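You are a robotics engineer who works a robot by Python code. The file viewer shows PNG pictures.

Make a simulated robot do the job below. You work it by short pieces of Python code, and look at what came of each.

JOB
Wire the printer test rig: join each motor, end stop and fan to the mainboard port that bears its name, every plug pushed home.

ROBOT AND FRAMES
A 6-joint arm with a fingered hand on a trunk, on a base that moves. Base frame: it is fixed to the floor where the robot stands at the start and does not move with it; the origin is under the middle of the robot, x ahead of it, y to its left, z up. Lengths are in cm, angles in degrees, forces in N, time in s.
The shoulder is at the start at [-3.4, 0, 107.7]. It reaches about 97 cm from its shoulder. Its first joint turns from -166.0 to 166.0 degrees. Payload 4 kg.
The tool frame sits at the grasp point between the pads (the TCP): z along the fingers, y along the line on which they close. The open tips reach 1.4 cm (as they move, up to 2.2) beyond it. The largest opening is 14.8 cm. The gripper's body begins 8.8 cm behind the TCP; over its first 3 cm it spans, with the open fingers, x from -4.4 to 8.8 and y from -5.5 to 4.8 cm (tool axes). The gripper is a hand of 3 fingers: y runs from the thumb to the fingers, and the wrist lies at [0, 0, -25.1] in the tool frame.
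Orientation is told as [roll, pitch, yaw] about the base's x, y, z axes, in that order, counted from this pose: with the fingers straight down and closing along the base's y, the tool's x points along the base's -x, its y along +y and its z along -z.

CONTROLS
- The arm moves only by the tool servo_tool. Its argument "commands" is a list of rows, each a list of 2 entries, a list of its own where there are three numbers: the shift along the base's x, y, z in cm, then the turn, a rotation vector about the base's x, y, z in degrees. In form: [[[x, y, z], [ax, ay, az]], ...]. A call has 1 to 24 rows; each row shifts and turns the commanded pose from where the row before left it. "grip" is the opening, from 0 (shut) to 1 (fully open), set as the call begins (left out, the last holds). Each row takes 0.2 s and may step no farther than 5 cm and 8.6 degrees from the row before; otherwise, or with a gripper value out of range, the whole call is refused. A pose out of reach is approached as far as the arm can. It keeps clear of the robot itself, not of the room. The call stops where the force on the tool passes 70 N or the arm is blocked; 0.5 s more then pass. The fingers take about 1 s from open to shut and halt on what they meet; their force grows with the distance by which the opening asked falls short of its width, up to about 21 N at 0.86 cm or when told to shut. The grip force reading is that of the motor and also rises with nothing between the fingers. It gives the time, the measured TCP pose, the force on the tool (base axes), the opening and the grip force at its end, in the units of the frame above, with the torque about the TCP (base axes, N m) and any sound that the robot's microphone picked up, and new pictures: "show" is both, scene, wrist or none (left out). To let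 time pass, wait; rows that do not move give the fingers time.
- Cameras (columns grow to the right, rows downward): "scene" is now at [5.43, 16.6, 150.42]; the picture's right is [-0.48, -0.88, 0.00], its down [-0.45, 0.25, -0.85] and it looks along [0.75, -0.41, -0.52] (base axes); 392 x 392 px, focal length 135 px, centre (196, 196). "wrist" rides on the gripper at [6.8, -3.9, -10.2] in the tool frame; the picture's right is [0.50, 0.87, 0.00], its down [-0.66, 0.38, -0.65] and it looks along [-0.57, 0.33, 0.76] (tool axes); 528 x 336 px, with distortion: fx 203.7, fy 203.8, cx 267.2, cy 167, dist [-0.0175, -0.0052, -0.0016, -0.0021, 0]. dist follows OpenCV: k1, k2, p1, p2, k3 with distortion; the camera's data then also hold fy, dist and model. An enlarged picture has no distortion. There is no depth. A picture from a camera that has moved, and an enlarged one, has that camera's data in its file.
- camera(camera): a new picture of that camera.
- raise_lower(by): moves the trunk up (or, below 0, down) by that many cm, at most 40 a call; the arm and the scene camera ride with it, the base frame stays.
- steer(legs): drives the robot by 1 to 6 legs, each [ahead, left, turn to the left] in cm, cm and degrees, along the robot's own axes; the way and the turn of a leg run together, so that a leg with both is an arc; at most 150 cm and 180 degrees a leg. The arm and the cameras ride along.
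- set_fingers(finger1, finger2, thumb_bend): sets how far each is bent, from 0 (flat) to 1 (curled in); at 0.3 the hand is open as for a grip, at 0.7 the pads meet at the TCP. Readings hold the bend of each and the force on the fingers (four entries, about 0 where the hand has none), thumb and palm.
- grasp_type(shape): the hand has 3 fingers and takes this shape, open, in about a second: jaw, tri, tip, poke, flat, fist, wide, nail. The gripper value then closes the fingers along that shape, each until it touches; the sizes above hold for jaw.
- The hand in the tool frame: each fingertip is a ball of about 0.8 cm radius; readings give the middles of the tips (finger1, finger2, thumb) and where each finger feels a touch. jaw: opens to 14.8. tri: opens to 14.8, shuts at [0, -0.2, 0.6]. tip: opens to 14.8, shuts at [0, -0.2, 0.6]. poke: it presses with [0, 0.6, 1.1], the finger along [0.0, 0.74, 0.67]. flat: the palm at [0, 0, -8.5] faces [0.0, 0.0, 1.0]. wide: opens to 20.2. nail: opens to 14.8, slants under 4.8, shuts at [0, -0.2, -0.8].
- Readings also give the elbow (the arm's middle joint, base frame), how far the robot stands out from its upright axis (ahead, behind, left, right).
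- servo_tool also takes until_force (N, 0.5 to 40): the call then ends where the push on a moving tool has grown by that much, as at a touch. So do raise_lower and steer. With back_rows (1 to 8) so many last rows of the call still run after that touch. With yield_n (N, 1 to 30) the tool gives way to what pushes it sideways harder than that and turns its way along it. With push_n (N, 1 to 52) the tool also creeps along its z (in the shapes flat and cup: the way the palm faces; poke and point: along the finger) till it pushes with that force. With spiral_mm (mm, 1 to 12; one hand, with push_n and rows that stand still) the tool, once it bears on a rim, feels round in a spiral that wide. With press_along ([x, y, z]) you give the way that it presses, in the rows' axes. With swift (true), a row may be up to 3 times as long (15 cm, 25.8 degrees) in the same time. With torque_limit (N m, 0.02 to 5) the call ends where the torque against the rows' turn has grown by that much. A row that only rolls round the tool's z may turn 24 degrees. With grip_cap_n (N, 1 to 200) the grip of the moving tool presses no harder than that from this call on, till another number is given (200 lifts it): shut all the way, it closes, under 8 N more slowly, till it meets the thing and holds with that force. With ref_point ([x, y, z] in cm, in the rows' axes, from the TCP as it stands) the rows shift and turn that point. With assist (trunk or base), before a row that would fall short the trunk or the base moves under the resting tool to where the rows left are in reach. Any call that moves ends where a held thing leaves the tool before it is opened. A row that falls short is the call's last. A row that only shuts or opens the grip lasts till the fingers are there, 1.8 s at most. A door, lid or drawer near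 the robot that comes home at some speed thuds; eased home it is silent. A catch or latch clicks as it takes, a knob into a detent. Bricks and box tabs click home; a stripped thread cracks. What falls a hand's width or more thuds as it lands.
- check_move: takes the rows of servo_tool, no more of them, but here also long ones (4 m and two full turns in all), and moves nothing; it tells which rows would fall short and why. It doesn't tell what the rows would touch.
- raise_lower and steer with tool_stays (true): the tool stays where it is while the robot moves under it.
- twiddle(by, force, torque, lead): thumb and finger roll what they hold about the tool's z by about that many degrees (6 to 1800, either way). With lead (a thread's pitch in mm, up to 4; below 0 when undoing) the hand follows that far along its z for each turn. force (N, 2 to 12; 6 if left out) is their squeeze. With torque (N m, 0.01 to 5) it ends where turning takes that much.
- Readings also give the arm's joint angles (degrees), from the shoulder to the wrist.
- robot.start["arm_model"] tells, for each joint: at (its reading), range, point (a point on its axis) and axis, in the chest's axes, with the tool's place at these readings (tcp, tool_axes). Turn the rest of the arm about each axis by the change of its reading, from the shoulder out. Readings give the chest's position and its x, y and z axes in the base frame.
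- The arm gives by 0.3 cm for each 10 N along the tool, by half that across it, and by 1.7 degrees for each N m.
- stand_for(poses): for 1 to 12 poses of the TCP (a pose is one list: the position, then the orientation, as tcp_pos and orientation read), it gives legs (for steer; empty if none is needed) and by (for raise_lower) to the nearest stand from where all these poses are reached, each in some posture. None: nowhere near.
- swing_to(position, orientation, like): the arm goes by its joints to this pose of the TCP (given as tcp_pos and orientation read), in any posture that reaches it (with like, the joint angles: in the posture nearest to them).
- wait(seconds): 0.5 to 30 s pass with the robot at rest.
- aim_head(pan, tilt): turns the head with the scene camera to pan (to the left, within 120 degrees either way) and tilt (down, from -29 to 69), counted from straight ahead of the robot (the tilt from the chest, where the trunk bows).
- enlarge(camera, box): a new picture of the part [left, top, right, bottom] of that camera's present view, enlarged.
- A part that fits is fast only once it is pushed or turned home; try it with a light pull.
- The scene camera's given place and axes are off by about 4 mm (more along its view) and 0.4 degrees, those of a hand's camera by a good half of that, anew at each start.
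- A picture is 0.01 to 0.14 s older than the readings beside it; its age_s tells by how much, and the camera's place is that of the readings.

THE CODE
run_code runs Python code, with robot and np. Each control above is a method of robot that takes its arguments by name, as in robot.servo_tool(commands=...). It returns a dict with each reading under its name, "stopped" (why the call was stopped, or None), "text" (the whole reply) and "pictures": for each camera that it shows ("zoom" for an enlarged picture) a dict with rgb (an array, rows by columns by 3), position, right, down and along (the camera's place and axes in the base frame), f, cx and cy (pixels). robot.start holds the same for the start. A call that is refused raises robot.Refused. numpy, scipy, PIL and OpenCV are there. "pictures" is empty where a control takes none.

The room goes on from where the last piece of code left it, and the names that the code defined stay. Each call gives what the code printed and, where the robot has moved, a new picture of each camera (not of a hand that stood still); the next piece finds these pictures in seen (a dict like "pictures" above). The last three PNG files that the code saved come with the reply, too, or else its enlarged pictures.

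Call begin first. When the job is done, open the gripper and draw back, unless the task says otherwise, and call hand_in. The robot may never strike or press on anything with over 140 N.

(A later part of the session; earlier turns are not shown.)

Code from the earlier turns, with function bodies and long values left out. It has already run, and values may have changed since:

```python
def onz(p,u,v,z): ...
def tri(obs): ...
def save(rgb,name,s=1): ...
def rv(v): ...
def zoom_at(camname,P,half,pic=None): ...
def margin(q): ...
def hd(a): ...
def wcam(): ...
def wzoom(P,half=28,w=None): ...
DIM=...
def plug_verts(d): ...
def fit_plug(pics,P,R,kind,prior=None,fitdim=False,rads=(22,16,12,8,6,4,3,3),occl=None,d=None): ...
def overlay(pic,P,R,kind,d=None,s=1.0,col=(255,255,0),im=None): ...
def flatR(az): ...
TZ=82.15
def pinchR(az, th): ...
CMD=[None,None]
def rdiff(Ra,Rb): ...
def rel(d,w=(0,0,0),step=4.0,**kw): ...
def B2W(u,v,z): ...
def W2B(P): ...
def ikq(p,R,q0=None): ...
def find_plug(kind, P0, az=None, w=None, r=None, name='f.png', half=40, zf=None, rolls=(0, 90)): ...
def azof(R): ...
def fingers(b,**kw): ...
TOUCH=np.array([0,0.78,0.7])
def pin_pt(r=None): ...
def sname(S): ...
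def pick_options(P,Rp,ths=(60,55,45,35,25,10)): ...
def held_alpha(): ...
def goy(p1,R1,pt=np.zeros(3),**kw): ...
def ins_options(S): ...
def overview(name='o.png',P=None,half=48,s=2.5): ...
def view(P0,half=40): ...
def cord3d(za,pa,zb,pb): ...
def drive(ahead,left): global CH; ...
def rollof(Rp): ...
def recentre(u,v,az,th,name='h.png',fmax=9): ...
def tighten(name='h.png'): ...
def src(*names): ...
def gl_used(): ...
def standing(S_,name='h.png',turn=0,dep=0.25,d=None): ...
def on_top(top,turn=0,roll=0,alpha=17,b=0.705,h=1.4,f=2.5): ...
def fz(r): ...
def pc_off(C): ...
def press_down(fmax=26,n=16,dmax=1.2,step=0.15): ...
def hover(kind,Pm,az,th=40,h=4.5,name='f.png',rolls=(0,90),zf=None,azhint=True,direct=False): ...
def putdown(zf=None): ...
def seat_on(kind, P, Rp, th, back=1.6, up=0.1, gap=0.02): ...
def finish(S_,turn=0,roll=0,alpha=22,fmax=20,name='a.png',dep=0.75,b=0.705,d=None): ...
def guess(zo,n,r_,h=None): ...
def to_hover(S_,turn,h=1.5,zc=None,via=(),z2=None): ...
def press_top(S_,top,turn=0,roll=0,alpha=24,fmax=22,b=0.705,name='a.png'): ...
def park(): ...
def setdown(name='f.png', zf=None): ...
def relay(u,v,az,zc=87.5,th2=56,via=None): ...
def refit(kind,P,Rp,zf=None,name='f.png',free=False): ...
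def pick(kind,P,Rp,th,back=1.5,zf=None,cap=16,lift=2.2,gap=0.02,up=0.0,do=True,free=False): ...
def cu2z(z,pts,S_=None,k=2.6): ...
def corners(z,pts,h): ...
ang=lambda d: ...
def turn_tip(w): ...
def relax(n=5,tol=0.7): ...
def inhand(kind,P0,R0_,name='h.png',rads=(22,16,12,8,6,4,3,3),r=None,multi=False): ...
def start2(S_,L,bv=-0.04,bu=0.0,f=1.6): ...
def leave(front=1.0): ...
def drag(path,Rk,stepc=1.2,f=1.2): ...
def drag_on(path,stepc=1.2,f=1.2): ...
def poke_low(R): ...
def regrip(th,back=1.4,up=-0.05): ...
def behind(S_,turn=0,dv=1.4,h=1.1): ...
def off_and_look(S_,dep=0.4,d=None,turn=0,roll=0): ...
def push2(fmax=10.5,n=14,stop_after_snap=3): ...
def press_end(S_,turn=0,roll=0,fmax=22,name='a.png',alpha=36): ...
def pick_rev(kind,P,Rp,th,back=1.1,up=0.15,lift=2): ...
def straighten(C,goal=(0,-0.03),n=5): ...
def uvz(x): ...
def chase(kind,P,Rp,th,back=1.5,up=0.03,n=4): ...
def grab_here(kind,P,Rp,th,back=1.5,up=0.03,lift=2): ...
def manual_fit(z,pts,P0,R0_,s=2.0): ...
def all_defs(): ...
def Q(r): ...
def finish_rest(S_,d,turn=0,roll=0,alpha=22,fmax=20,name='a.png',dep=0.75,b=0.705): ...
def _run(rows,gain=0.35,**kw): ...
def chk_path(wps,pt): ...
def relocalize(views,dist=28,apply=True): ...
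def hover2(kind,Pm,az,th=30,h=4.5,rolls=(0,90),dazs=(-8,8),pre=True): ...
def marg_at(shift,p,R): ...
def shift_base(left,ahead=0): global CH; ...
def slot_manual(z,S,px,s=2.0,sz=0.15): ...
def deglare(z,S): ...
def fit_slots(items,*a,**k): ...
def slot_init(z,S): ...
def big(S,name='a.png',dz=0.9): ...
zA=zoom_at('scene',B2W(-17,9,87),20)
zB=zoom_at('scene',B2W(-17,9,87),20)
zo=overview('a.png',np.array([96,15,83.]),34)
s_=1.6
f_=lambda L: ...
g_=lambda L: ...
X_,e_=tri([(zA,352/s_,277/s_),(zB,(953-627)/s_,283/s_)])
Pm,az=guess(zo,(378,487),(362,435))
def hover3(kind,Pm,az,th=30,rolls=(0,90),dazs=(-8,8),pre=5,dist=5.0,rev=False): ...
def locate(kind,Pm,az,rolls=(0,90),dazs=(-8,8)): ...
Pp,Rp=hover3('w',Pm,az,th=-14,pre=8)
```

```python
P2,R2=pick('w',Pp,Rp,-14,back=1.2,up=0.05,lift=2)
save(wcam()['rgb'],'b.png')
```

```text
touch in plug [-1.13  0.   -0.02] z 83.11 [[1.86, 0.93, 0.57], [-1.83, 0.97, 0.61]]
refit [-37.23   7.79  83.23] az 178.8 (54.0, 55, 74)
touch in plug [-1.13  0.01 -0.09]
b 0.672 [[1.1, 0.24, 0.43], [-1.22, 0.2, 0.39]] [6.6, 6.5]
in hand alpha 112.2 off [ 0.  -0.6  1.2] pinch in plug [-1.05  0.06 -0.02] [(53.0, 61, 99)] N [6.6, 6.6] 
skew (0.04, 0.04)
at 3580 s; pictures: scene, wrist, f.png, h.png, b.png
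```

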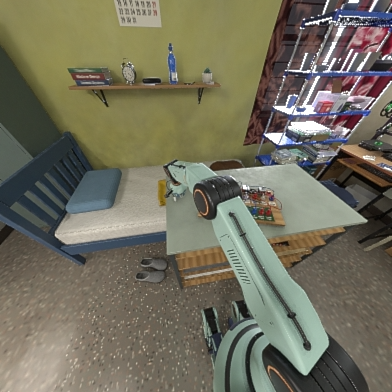

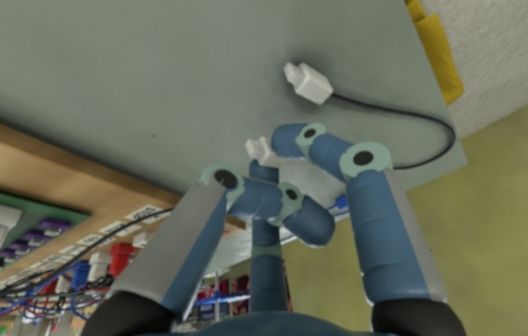

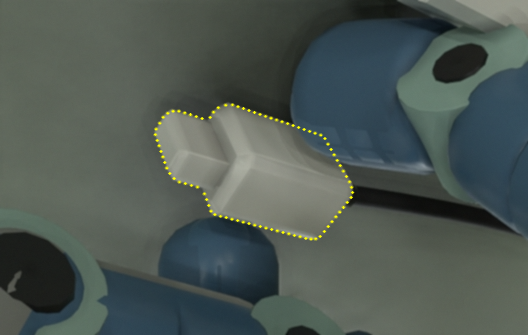

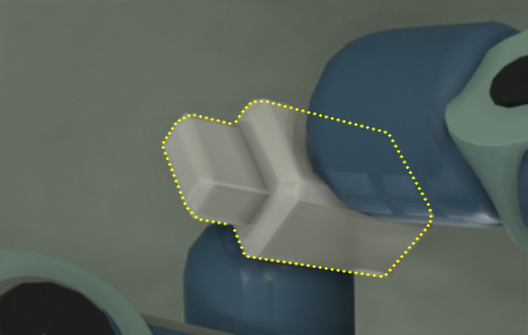

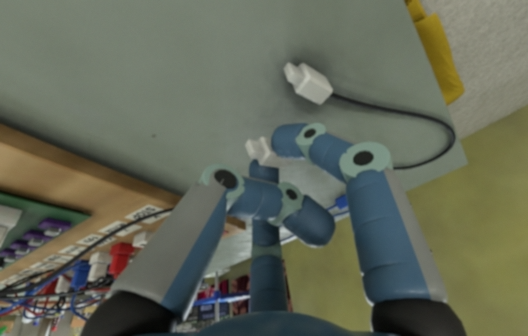

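```python
pin=pin_pt();th_=90-held_alpha()
for az_,T_ in ((195,[80,19,86]),(255,[69,21,86])):
    R_=pinchR(az_,th_);r=goy(np.array(T_,float)-R_@pin,R_,pin,step=1.2,astep=5)
c,a2=setdown();rel([0,0,2.5],step=1)
Pp,Rp=hover3('w',np.r_[c[:2],TZ+0.8],a2,th=30,pre=0)
pick_options(Pp,Rp)
zo=overview('a.png',np.array([85,18,83.]),44)
```

```text
plug mid [68.87 21.48 82.93] az -129.9 pitch -0.9 roll 92.6 [(64.0, 64, 64)]
mid [68.87 21.47 82.92] [-26.74 -12.31  82.92] az -129.9 (90, np.float64(2.2792619385803192)) [(63.0, 63, 63)]
60 (array([-29.,  70.,  40., -33., 115., -28.]), 0) (4.57, 0.22)
55 (array([-28.,  65.,  48., -30., 108., -26.]), 7) (4.58, 0.42)
45 (array([-27.,  56.,  60., -26.,  96., -24.]), 19) (4.58, 0.79)
35 (array([-26.,  48.,  71., -23.,  83., -24.]), 32) (4.58, 1.12)
25 (array([-24.,  42.,  81., -19.,  70., -26.]), 45) (4.44, 1.42)
10 (array([-20.,  33.,  94., -13.,  52., -32.]), 53) (4.19, 1.78)
at 3601 s; pictures: scene, wrist, f.png, a.png
```

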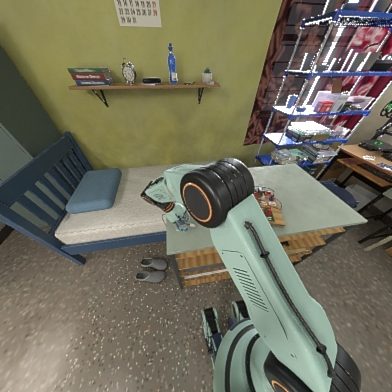

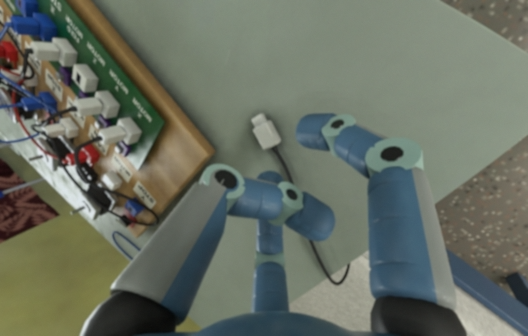

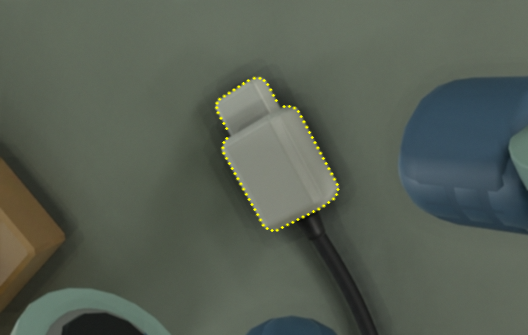

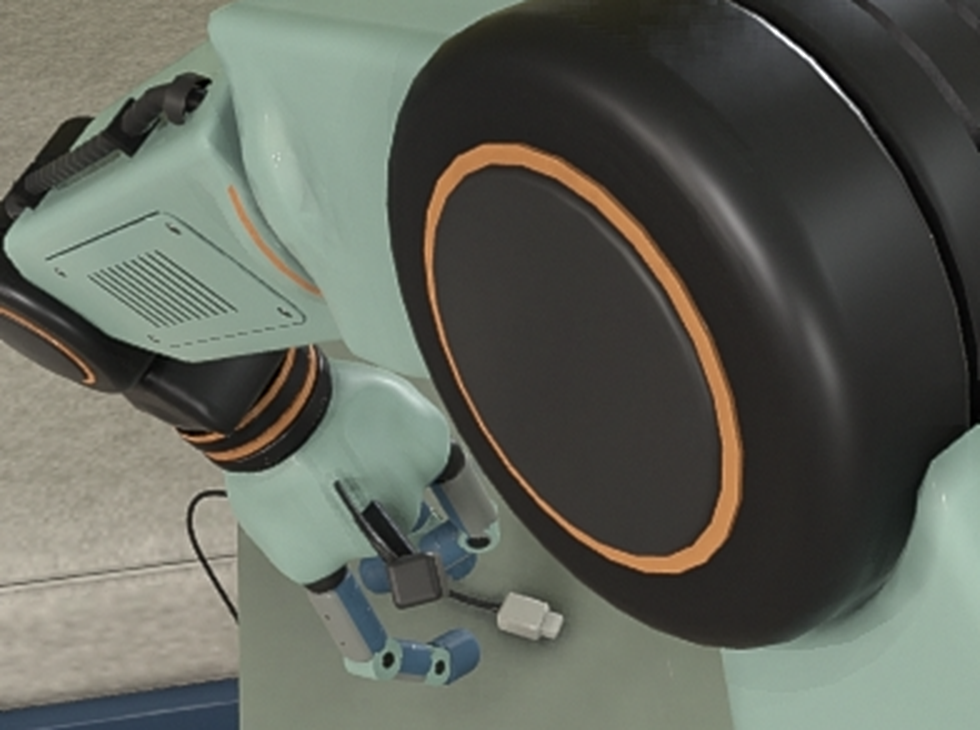

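```python
rel([0,0,8],step=2)
goy(np.array([62,-8,104.]),pinchR(-120,10),step=3)
zo=overview('a.png',np.array([82,22,83.]),44)
```

```text
at 3605 s; pictures: scene, wrist, a.png
```

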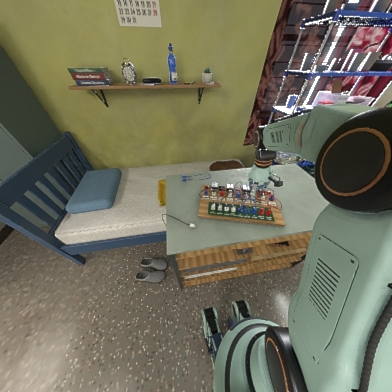

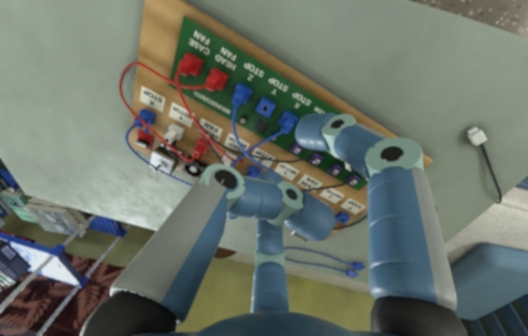

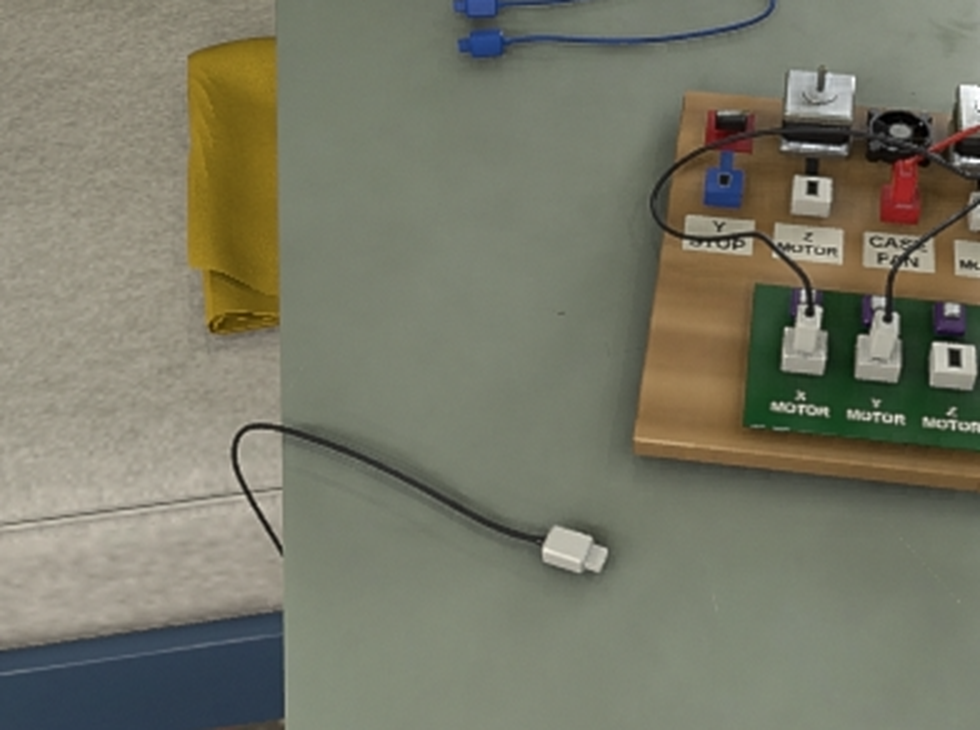

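```python
Pp,Rp=hover3('w',Pp-1.1*Rp[:,0],azof(Rp),th=25,pre=8)
P2,R2=pick('w',Pp,Rp,25,back=1.2,up=-0.1,lift=1.5)
tighten()
```

```text
plug mid [68.95 21.37 82.86] az -130.8 pitch 1.1 roll 90.0 [(53.0, 56, 56)]
mid [68.96 21.36 82.84] [-26.68 -12.19  82.84] az -131.6 (90, np.float64(0.07738849645946289)) [(53.0, 56, 56)]
touch in plug [-1.15  0.36  0.09] z 83.19 [[2.06, 1.17, 0.61], [-2.01, 1.12, 0.62]]
refit [-26.55 -12.17  82.95] az -130.2 (63.0, 65, 78)
touch in plug [-1.34  0.08  0.08]
b 0.662 [[1.46, 0.58, 0.56], [-1.11, 0.44, 0.52]] [5.7, 5.7]
in hand alpha 68.5 off [ 0.2 -1.5  6.8] pinch in plug [-1.34  0.26  0.02] [(58.0, 62, 109)] N [5.7, 5.6] 
skew (0.14, 0.04)
3628.1 skew (0.2, 0.1) [[1.51, 0.47, 0.5], [-1.23, 0.27, 0.4]] [8.5, 8.4] [0.66, 0.69]
in hand alpha 70.4 off [ 0.2 -1.9  6.3] pinch in plug [-1.41  0.23 -0.03] [(62.0, 67, 112)] N [8.6, 8.4]
at 3629 s; pictures: scene, wrist, f.png, h.png
```

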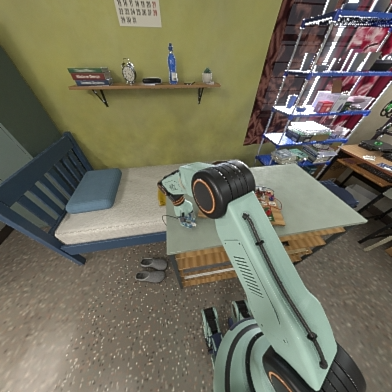

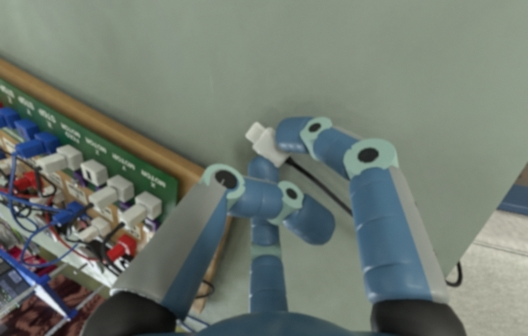

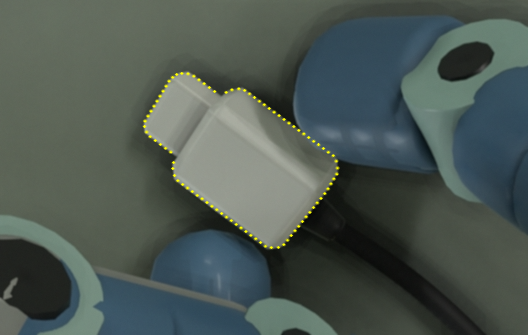

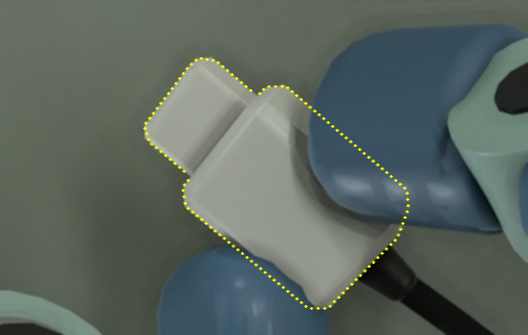

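```python
pin=pin_pt()
for az_,th_,T_ in ((-128,20,[71,24,92]),(-110,25,[76,28,100]),(-70,35,[80,30,108])):
    R_=pinchR(az_,th_);r=goy(np.array(T_,float)-R_@pin,R_,pin,step=1.0,astep=4,until_force=3)
    print(r['contact_force'],r['finger forces'][:2],r['stopped'])
    if r['stopped']:break
robot.wait(seconds=1.5)
zo=overview('a.png',np.array([80,32,88.]),44)
```

```text
[1.0, -0.2, 0.5] [8.5, 8.5] None
[0.0, -0.1, -0.2] [8.4, 8.4] None
[0.1, 0.2, -0.6] [8.4, 8.3] None
at 3643 s; pictures: scene, wrist, a.png
```

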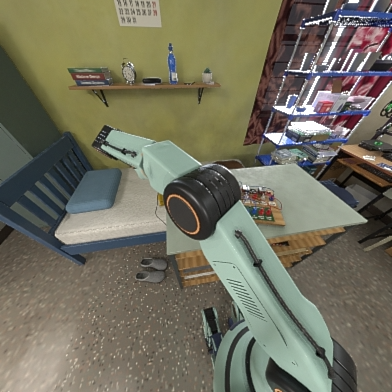

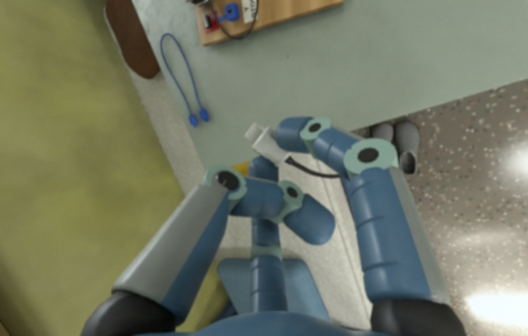

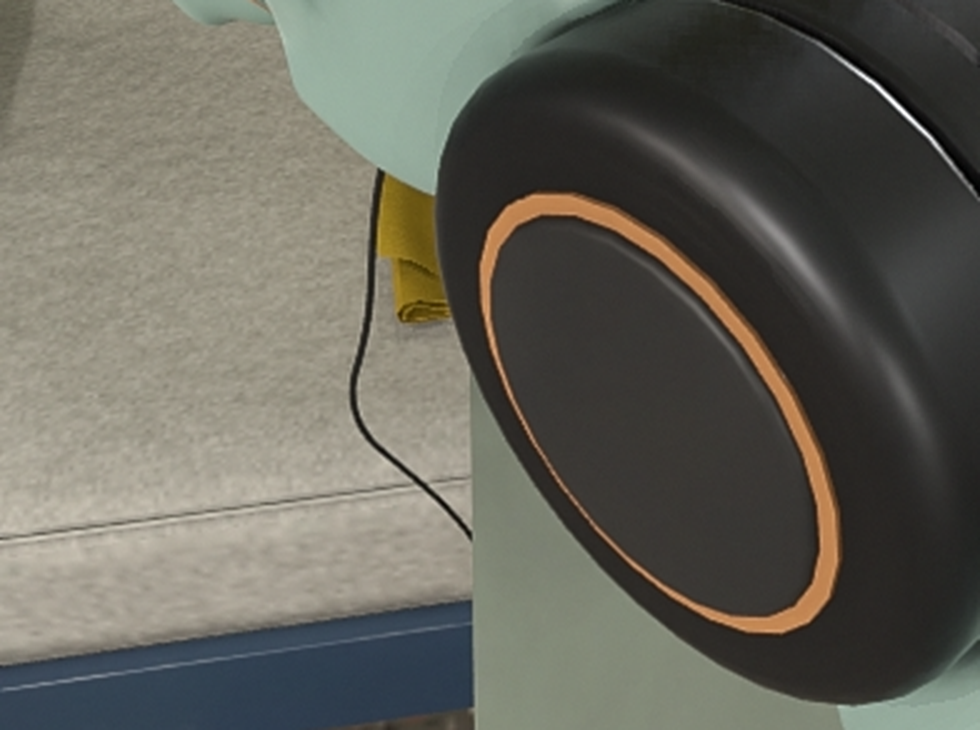

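```python
for az_,th_,T_ in ((-55,42,[79,33,118]),(-45,52,[78,32,130])):
    R_=pinchR(az_,th_);r=goy(np.array(T_,float)-R_@pin,R_,pin,step=1.0,astep=4,until_force=3)
    print(r['contact_force'],r['finger forces'][:2],r['stopped'],r['joint angles'])
    if r['stopped']:break
robot.wait(seconds=2)
zo=overview('a.png',np.array([78,32,92.]),44)
```

```text
[-0.8, -1.1, 0.1] [8.3, 8.2] None [-44.8, 30.4, 0.0, 51.4, -48.8, 90.4, -91.2]
[0.1, -0.5, -1.1] [8.3, 8.3] None [-49.0, 23.3, 0.0, 49.8, -59.0, 90.5, -102.6]
at 3655 s; pictures: scene, wrist, a.png
```

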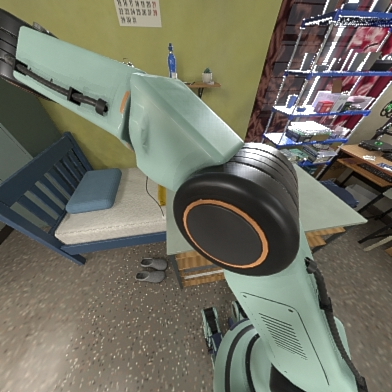

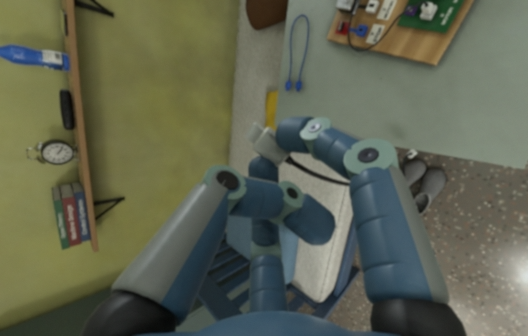

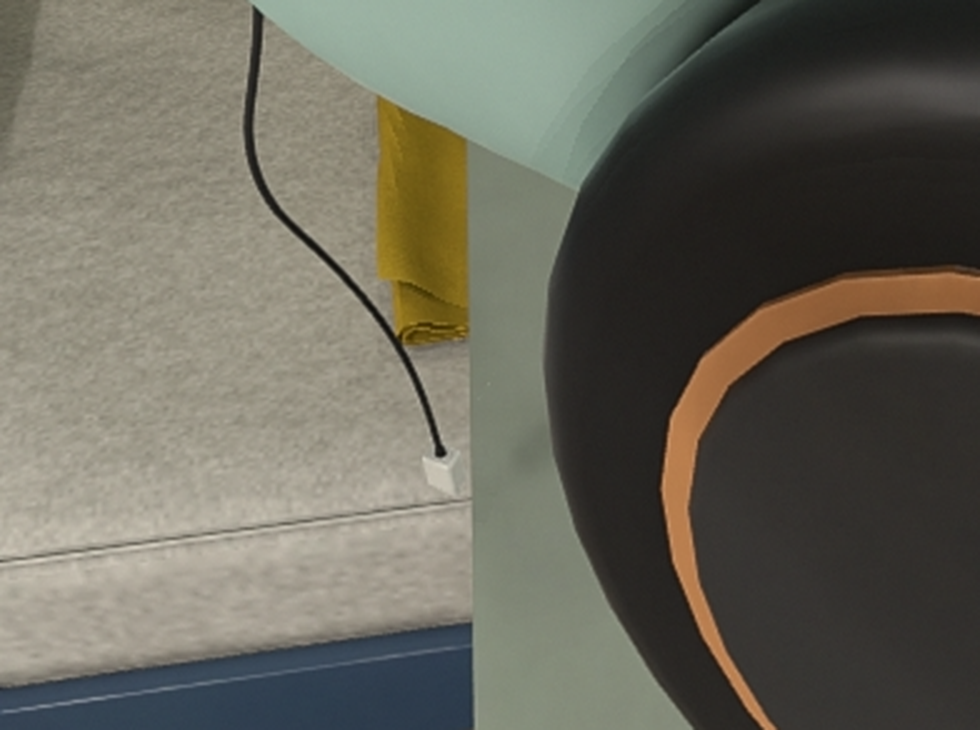

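```python
w=wcam();Ph,e_=tri([(zo,440/2.5,455/2.5+50),(w,411,154)]);print(Ph,e_)
a0=CMD[0]+CMD[1]@pin;offh=Ph-a0;print(offh)
R_=pinchR(-45,55)
r=goy(a0+[0,0,2]-R_@pin,R_,pin,step=0.8)
T_=np.array([80,20,88.5])-offh
r=goy(T_-R_@pin,R_,pin,step=0.7,astep=4);robot.wait(seconds=3);print(r['joint angles'])
zs=zoom_at('scene',np.array([80,20,87]),14);save(zs['rgb'],'a.png',1.5)
w=wcam();zw=wzoom(np.array([80,20,87]),28,w);save(zw['rgb'],'b.png',1.5)
```

```text
[75.89 34.75 89.08] [array([ 1.9, -0.4]), array([-0.1,  1. ])]
[ -2.13   2.75 -40.93]
[-32.2, 14.6, 0.0, 63.5, -57.1, 73.3, -106.6]
at 3663 s; pictures: scene, wrist, a.png, b.png
```

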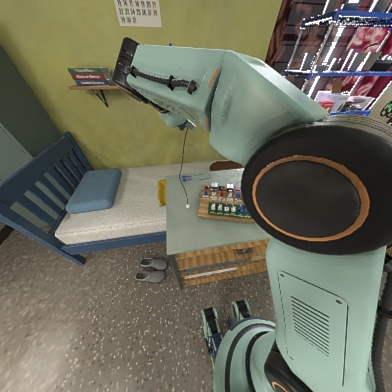

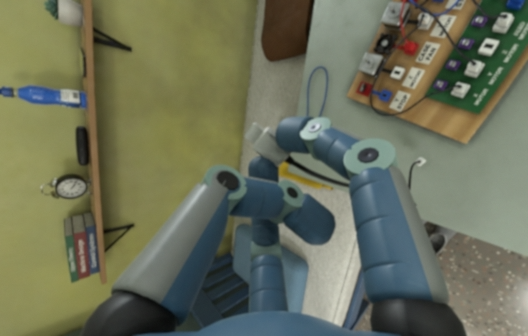

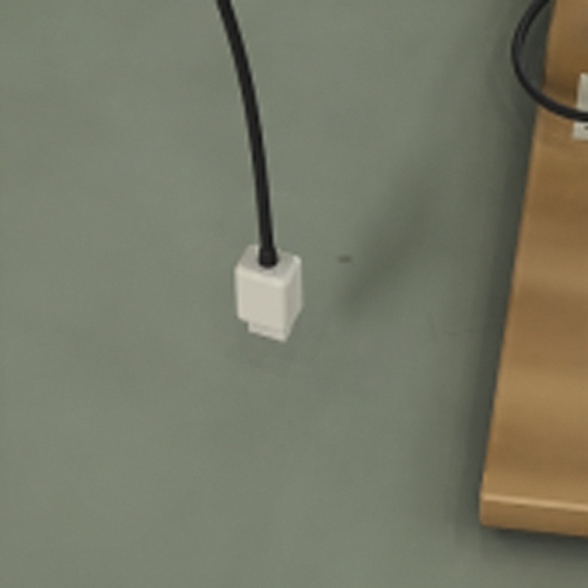

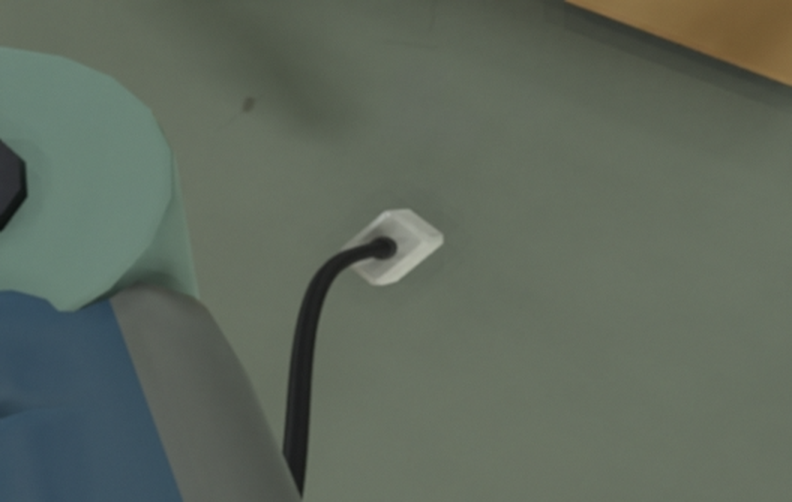

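```python
Ph,e_=tri([(zs,268/1.5,258/1.5),(zw,385/1.5,247/1.5)]);print(Ph,e_)
a_=onz(zw,441/1.5,240/1.5,Ph[2]-2.4);b_=onz(zw,387/1.5,284/1.5,Ph[2]-2.4);azp=np.degrees(np.arctan2(*(a_-b_)[1::-1]));print(azp)
a0=CMD[0]+CMD[1]@pin;offh=Ph-a0;print(offh)
R_=pinchR(-45,55)
T1=np.array([68,20,89.])-offh;T2=np.array([59,0,88.])-offh
chk_path([(T1,R_),(T2,R_),(T2+[0,0,-4],R_),(T2+[8,12,-8],R_)],pin)
for az_,th_ in((-45,55),(-55,45),(-60,35)):
    R2_=pinchR(az_,th_);q_=ikq(T2-R2_@pin,R2_);print(az_,th_,q_,margin(q_))
save(zs['rgb'],'a.png')
```

```text
[80.03 20.1  88.26] [array([8.2, 0.6]), array([-5. ,  8.6])]
-130.86475720377916
[ -2.07   2.86 -41.15]
every row is in reach
fingertips at the last pose, as now bent (base frame): [[68.1, 8.2, 121.1], [70.1, 10.1, 121.4], [65.6, 12.9, 121.9]]
-45 55 [  -3.2   -24.41  109.12  -45.07   46.62 -121.52] 37.88313437555627
-55 45 [  -4.23  -17.3    97.11  -37.92   62.73 -121.33] 49.889894430890934
-60 35 [  -0.56  -11.57   86.51  -27.79   73.15 -126.26] 41.84574725976353
at 3663 s; pictures: scene, wrist, a.png
```

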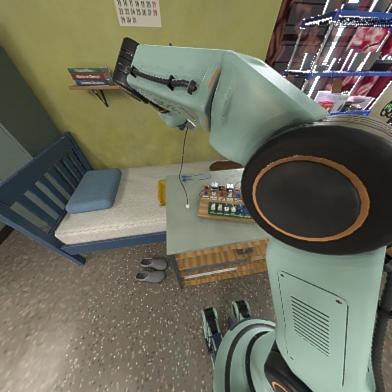

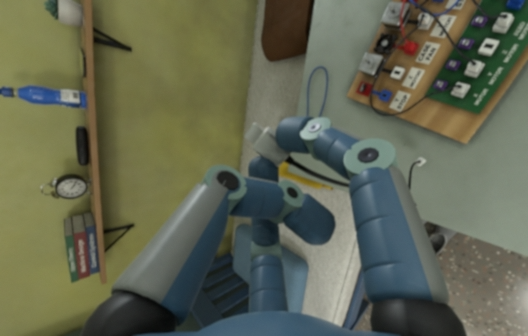

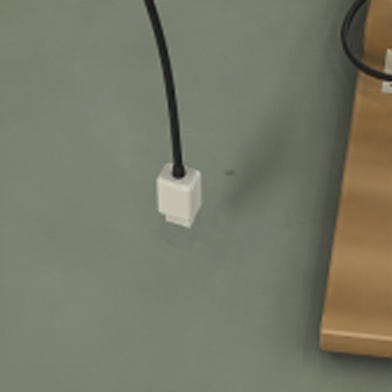

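```python
R_=pinchR(-38,50)
for T_ in (T1+[0,0,1],T2+[-0.5,0,1]):
    r=goy(T_-R_@pin,R_,pin,step=0.7,astep=3)
robot.wait(seconds=3)
zs=zoom_at('scene',np.array([59,0,87]),14);w=wcam();zw=wzoom(np.array([59,0,87]),28,w)
save(zs['rgb'],'a.png',1.5);save(zw['rgb'],'b.png',1.5)
```

```text
at 3675 s; pictures: scene, wrist, a.png, b.png
```

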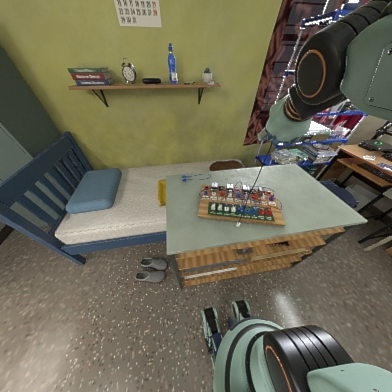

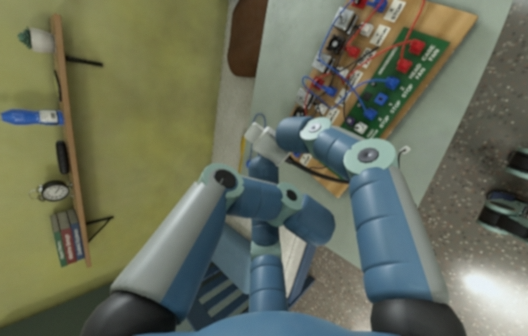

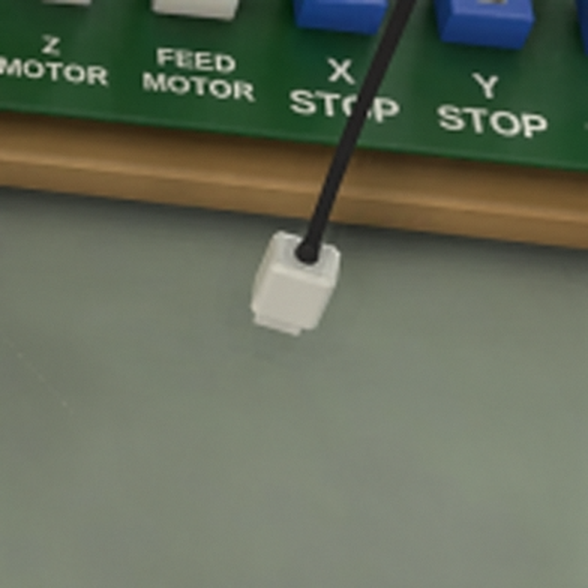

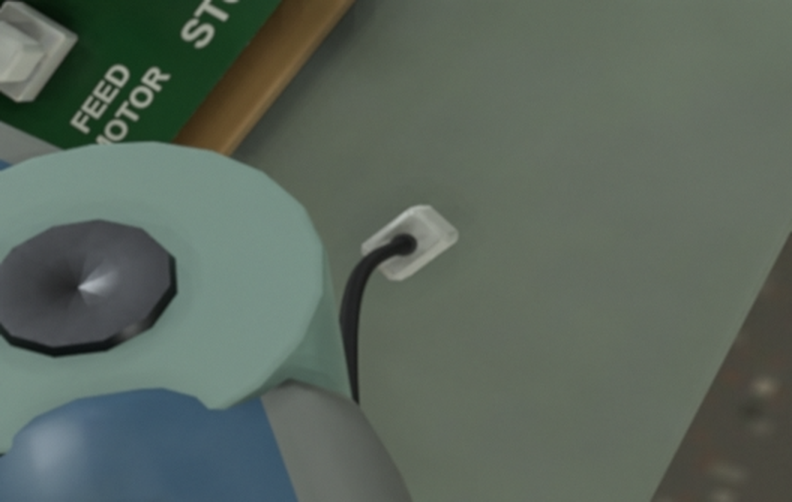

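```python
Ph,e_=tri([(zs,308/1.5,250/1.5),(zw,406/1.5,244/1.5)]);print(Ph,e_)
a0=CMD[0]+CMD[1]@pin;gap=Ph[2]-3.5-TZ;D=hd(52)
r=goy(a0+[0,0,-gap-0.4]-R_@pin,R_,pin,step=0.4)
r=goy(a0+[0,0,-gap-1.2]+5*D-R_@pin,R_,pin,step=0.5)
r=goy(a0+[0,0,-gap-3.5]+10*D-R_@pin,R_,pin,step=0.5)
zs=zoom_at('scene',np.array([60,2,84.]),16);save(zs['rgb'],'b.png',1.3)
r=goy(a0+[0,0,-gap-7.5]+15*D-R_@pin,R_,pin,step=0.5)
robot.wait(seconds=1);print(r['tcp_pos'],r['joint angles'])
zs=zoom_at('scene',np.array([60,2,84.]),16);save(zs['rgb'],'a.png',1.3)
```

```text
[58.86 -0.18 88.52] [array([10. ,  7.1]), array([-12.5,   4.3])]
[69.8, 8.98, 120.49] [-20.9, -10.3, 0.0, 108.3, -55.2, 48.6, -102.6]
at 3682 s; pictures: scene, wrist, b.png, a.png
```

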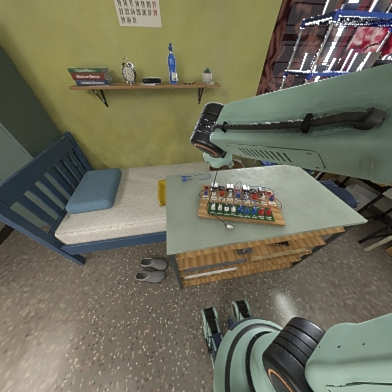

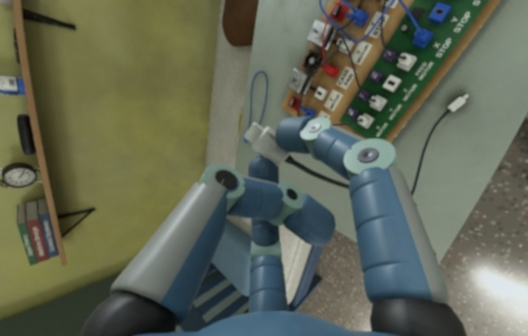

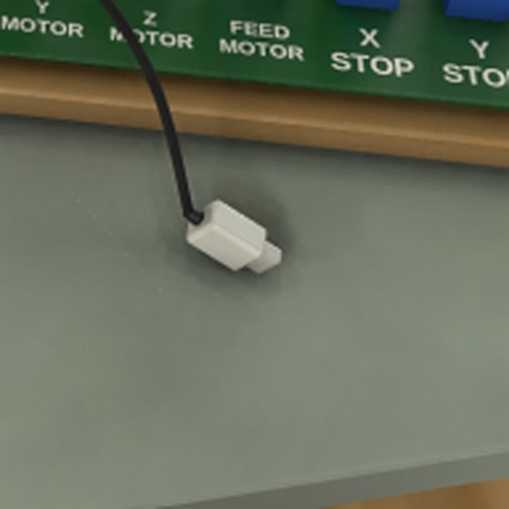

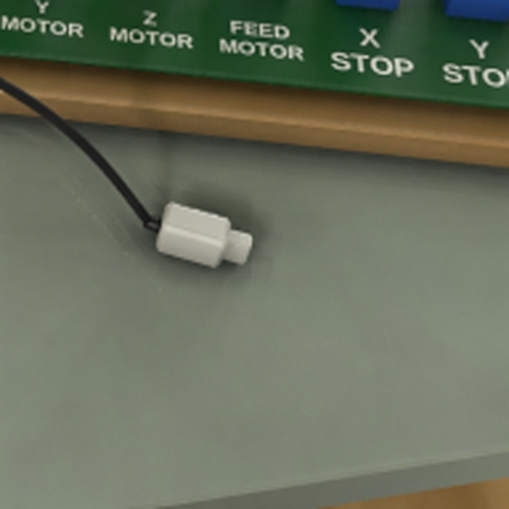

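```python
for az_,th_,T_ in ((-42,35,[71,16,111]),(-42,25,[75,22,100]),(-36,20,[82,23,90]),(-30,20,[86,21,86])):
    R_=pinchR(az_,th_);r=goy(np.array(T_,float)-R_@pin,R_,pin,step=1.0,astep=4)
    print(r['joint angles'])
zo=overview('a.png',np.array([72,14,83.]),44)
save(wcam()['rgb'],'b.png',1.5)
```

```text
[-26.1, 1.3, 0.0, 102.4, -42.6, 54.5, -101.1]
[-26.6, 17.0, 0.0, 95.2, -34.5, 49.7, -101.4]
[-22.7, 34.1, 0.0, 81.2, -27.1, 45.0, -114.1]
[-19.1, 41.1, 0.0, 73.9, -23.7, 41.9, -125.3]
at 3693 s; pictures: scene, wrist, a.png, b.png
```

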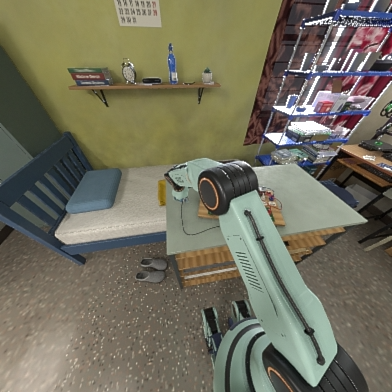

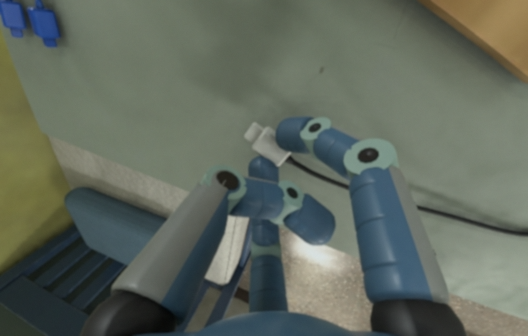

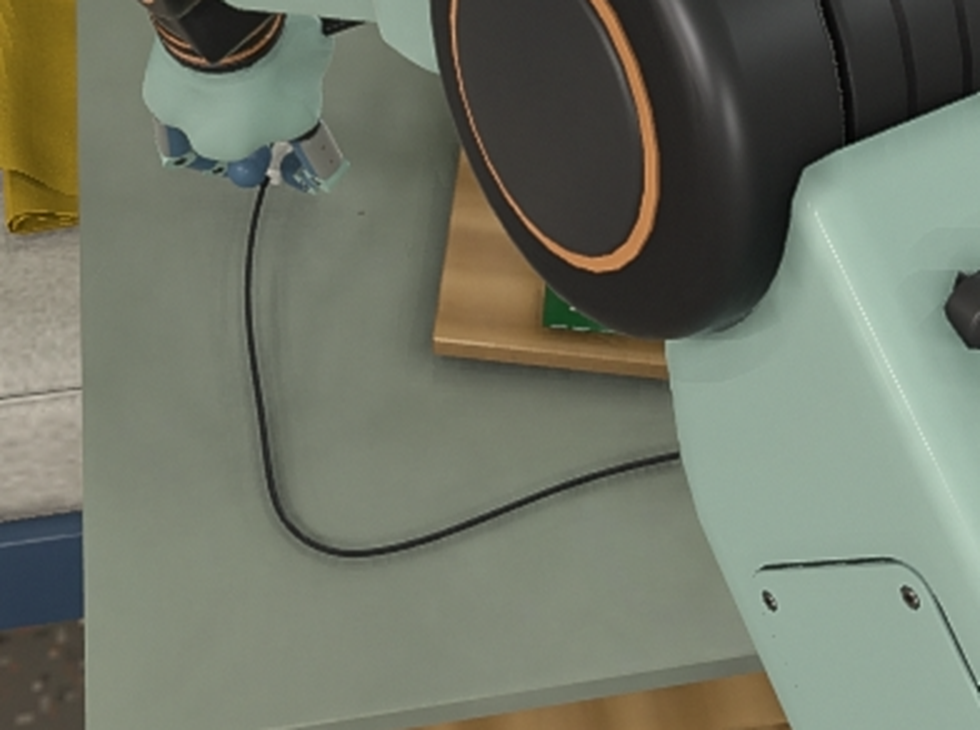

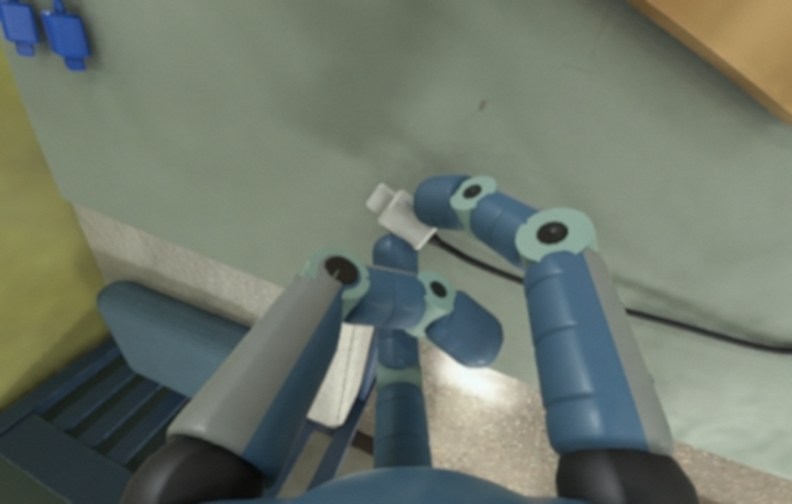

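```python
c,a2=setdown();rel([0,0,3],step=1)
save(wcam()['rgb'],'b.png',1.3)
goy(np.array([70,5,104.]),pinchR(-80,10),step=3)
goy(np.array([60,-22,104.]),pinchR(-125,10),step=3)
zo=overview('a.png',np.array([72,14,83.]),44)
```

```text
at 3708 s; pictures: scene, wrist, b.png, a.png
```

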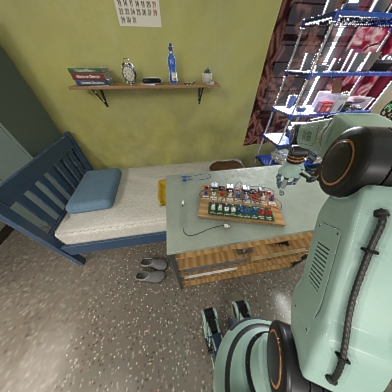

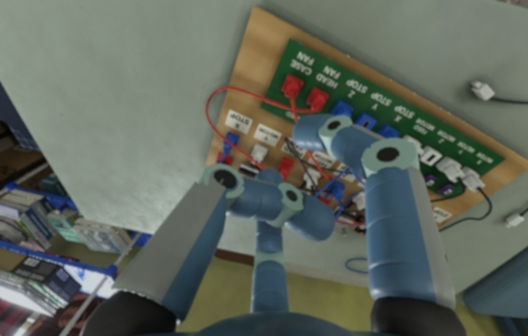

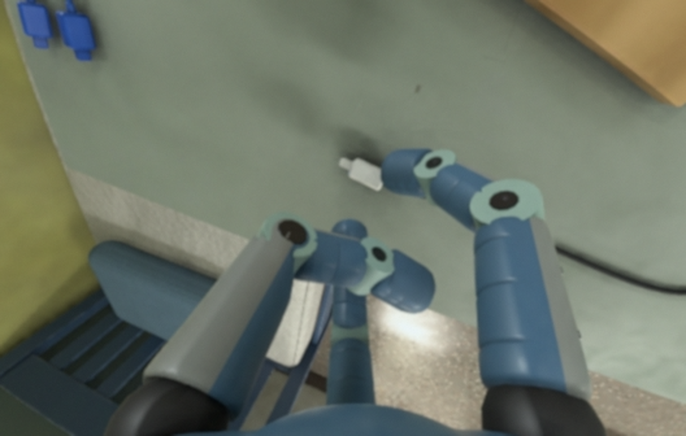

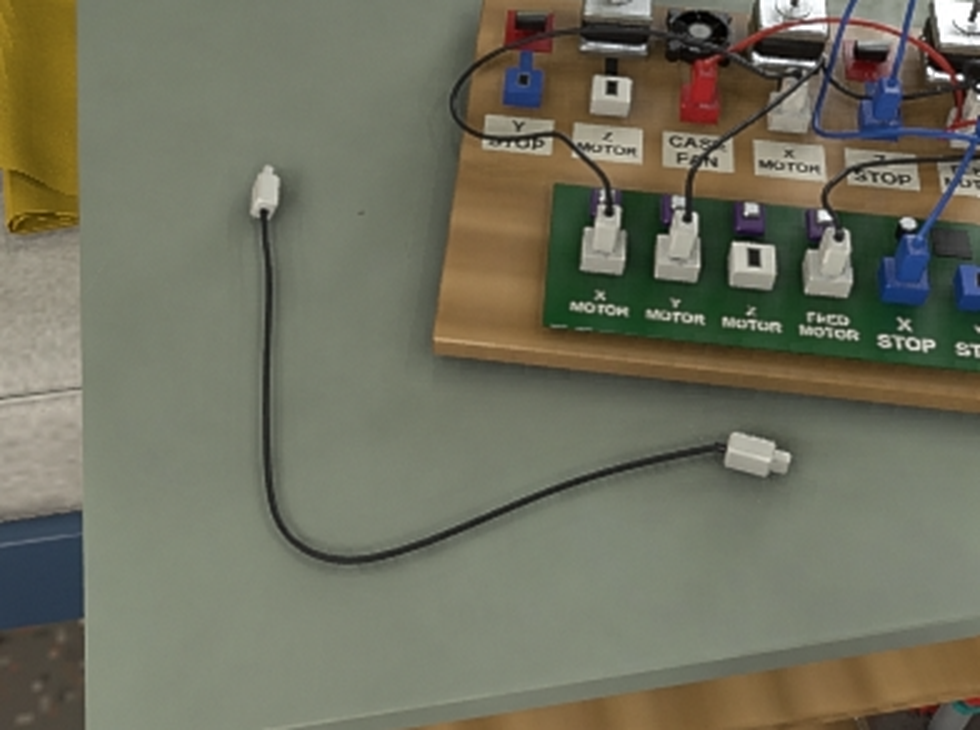

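```python
Pm,az=guess(zo,(790,463),(727,450))
Pp,Rp=hover3('w',Pm,az,th=35,pre=8)
pick_options(Pp,Rp)
```

```text
guess [62.45  3.89 82.85] [-8.19 -9.79 82.85] -124
plug mid [62.16  3.98 83.08] az -127.1 pitch -0.3 roll -0.8 [(52.0, 53, 56)]
mid [62.16  3.98 83.08] [ -8.14 -10.09  83.08] az -127.1 (0, np.float64(-0.6341263871067184)) [(52.0, 53, 56)]
60 (array([-16.,  50.,  83., -41.,  89., -25.]), 26) (-0.98, 0.38)
55 (array([-15.,  47.,  86., -40.,  85., -26.]), 30) (-0.65, 0.57)
45 (array([-13.,  41.,  91., -36.,  75., -28.]), 40) (-0.25, 0.94)
35 (array([-10.,  35.,  97., -32.,  65., -32.]), 50) (0.16, 1.28)
25 (array([ -6.,  30., 102., -27.,  55., -37.]), 45) (0.33, 1.58)
10 (array([  0.,  25., 109., -14.,  41., -52.]), 38) (0.59, 1.93)
at 3713 s; pictures: scene, wrist, f.png
```

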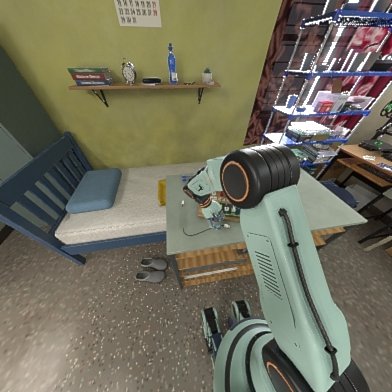

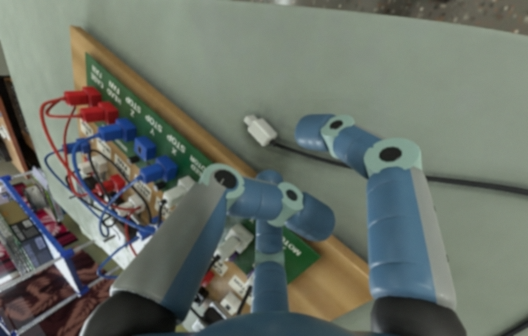

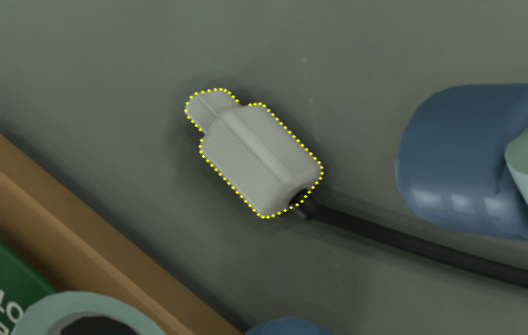

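```python
P2,R2=pick('w',Pp,Rp,15,back=1.2,up=0.05,lift=1.5)
pin=pin_pt();th_=90-held_alpha();R_=pinchR(-103,th_)
goy(B2W(-8,-13,84.6)-R_@pin,R_,pin,step=1,astep=4)
c,a2=setdown();rel([0,0,2],step=1)
Pp,Rp=hover3('w',np.r_[c[:2],TZ+0.8],a2,th=35,pre=0)
pick_options(Pp,Rp)
```

```text
touch in plug [-1.18 -0.06  0.03] z 83.11 [[1.75, 1.11, 0.58], [-1.78, 1.02, 0.56]]
refit [ -7.96 -10.13  83.07] az -127.3 (65.0, 65, 79)
touch in plug [-1.37 -0.02  0.04]
b 0.670 [[1.22, 0.27, 0.5], [-1.1, 0.35, 0.57]] [6.3, 6.3]
in hand alpha 82.6 off [-0.1 -2.7 -6. ] pinch in plug [-1.32  0.05 -0.07] [(61.0, 73, 108)] N [6.3, 6.3] 
skew (-0.1, -0.01)
plug mid [59.3   5.   83.11] az -109.5 pitch 3.7 roll -0.8 [(53.0, 56, 56)]
mid [59.31  4.99 83.08] [ -7.71 -13.08  83.08] az -109.4 (0, np.float64(-1.2389102057413197)) [(54.0, 57, 57)]
60 (array([-21.,  43., 102., -52.,  78., -21.]), 37) (3.1, 0.35)
55 (array([-20.,  40., 104., -51.,  73., -22.]), 42) (3.13, 0.54)
45 (array([-17.,  34., 108., -48.,  64., -26.]), 39) (3.29, 0.91)
35 (array([-14.,  29., 112., -44.,  54., -33.]), 35) (3.53, 1.25)
25 (array([ -9.,  25., 115., -37.,  45., -42.]), 32) (3.68, 1.55)
10 (array([ -1.,  21., 118., -18.,  34., -64.]), 29) (3.75, 1.9)
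at 3743 s; pictures: scene, wrist, h.png, f.png
```

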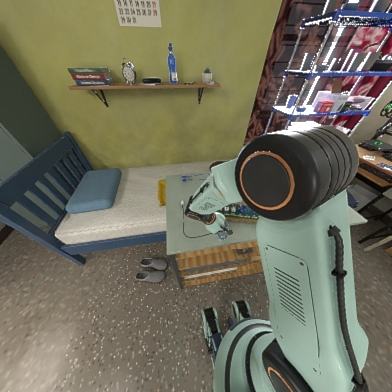

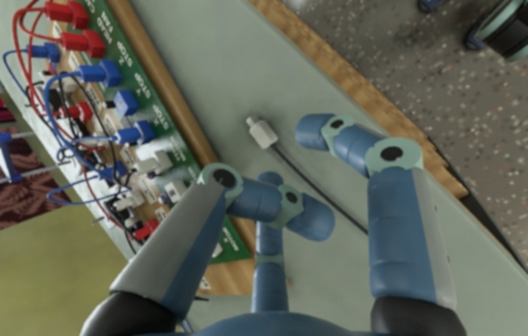

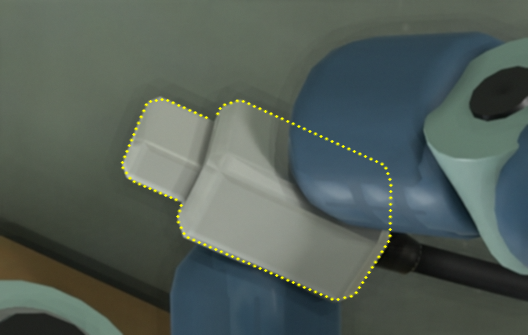

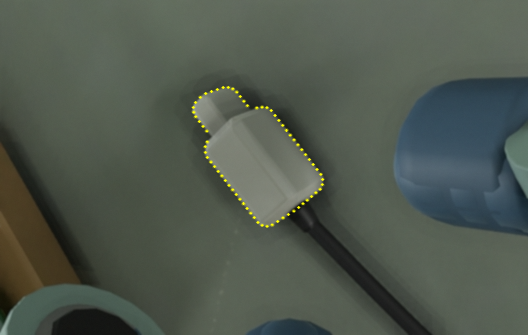

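```python
P2,R2=pick('w',Pp,Rp,55,back=1.4,up=0.03)
tighten();tighten()
ins_options(('M',2))
```

```text
touch in plug [-1.28  0.09  0.1 ] z 83.17 [[1.78, 1.01, 0.61], [-1.75, 1.06, 0.62]]
refit [ -8.02 -12.94  83.07] az -108.9 (52.0, 52, 73)
touch in plug [-1.07 -0.13  0.06]
b 0.671 [[1.1, 0.44, 0.66], [-1.32, 0.41, 0.62]] [6.0, 6.0]
in hand alpha 41.7 off [-0.   2.7 -1.2] pinch in plug [-1.6   0.09  0.03] [(59.0, 61, 101)] N [6.0, 6.0] 
skew (0.03, 0.04)
3761.2 skew (-0.15, -0.02) [[1.2, 0.05, 0.53], [-1.25, 0.2, 0.55]] [8.5, 8.7] [0.7, 0.69]
in hand alpha 43.7 off [-0.   2.3 -1.6] pinch in plug [-1.56  0.02  0.04] [(58.0, 60, 101)] N [8.5, 8.6] 
3762.8 skew (0.03, -0.05) [[0.94, 0.13, 0.44], [-1.13, 0.1, 0.49]] [10.0, 9.9] [0.7, 0.69]
in hand alpha 44.5 off [-0.   2.9 -2.7] pinch in plug [-1.63  0.05  0.08] [(62.0, 64, 102)] N [9.9, 9.9] 
0 (array([   1.,   20.,  128., -142.,   25.,  160.]), 12) (0.97, 6.07) thumb side [-0.  -0.7]
180 None (0.96, 6.07) thumb side [0.  0.7]
at 3763 s; pictures: scene, wrist, f.png, h.png
```

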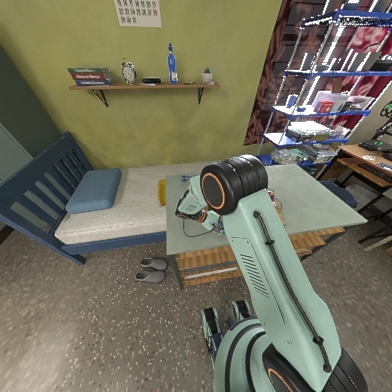

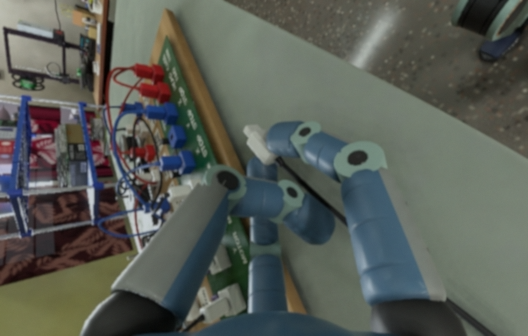

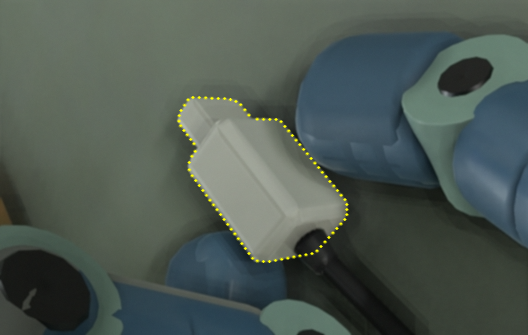

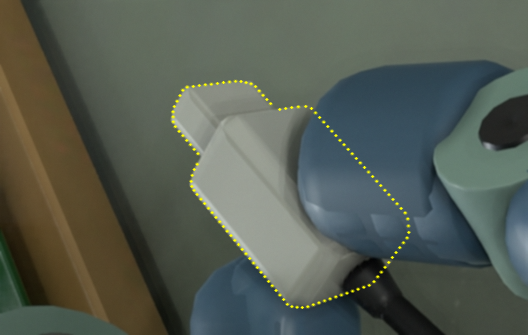

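```python
pin=pin_pt()
for az_,th_,T_ in ((-109,35,[60,5,89]),(-115,-10,[62,4,93]),(-175,-12,[64,2,95])):
    R_=pinchR(az_,th_);r=goy(np.array(T_,float)-R_@pin,R_,pin,step=1.5,astep=4)
r=shift_base(-24)
S=('M',2);print(sname(S));ins_options(S)
zo=overview('a.png',np.array([74,14,83.]),44)
```

```text
[17.14, -8.24, -10.2] None [63.83, 2.3, 95.48] [-23.3, 12.1, 0.0, 108.8, -9.0, 38.1, 14.6] [9.8, 9.9]
Z MOTOR
0 (array([-31.,  27., 115., -94.,  38., 135.]), 32) (0.97, 6.07) thumb side [-0.  -0.7]
180 None (0.96, 6.07) thumb side [0.  0.7]
at 3781 s; pictures: scene, wrist, a.png
```

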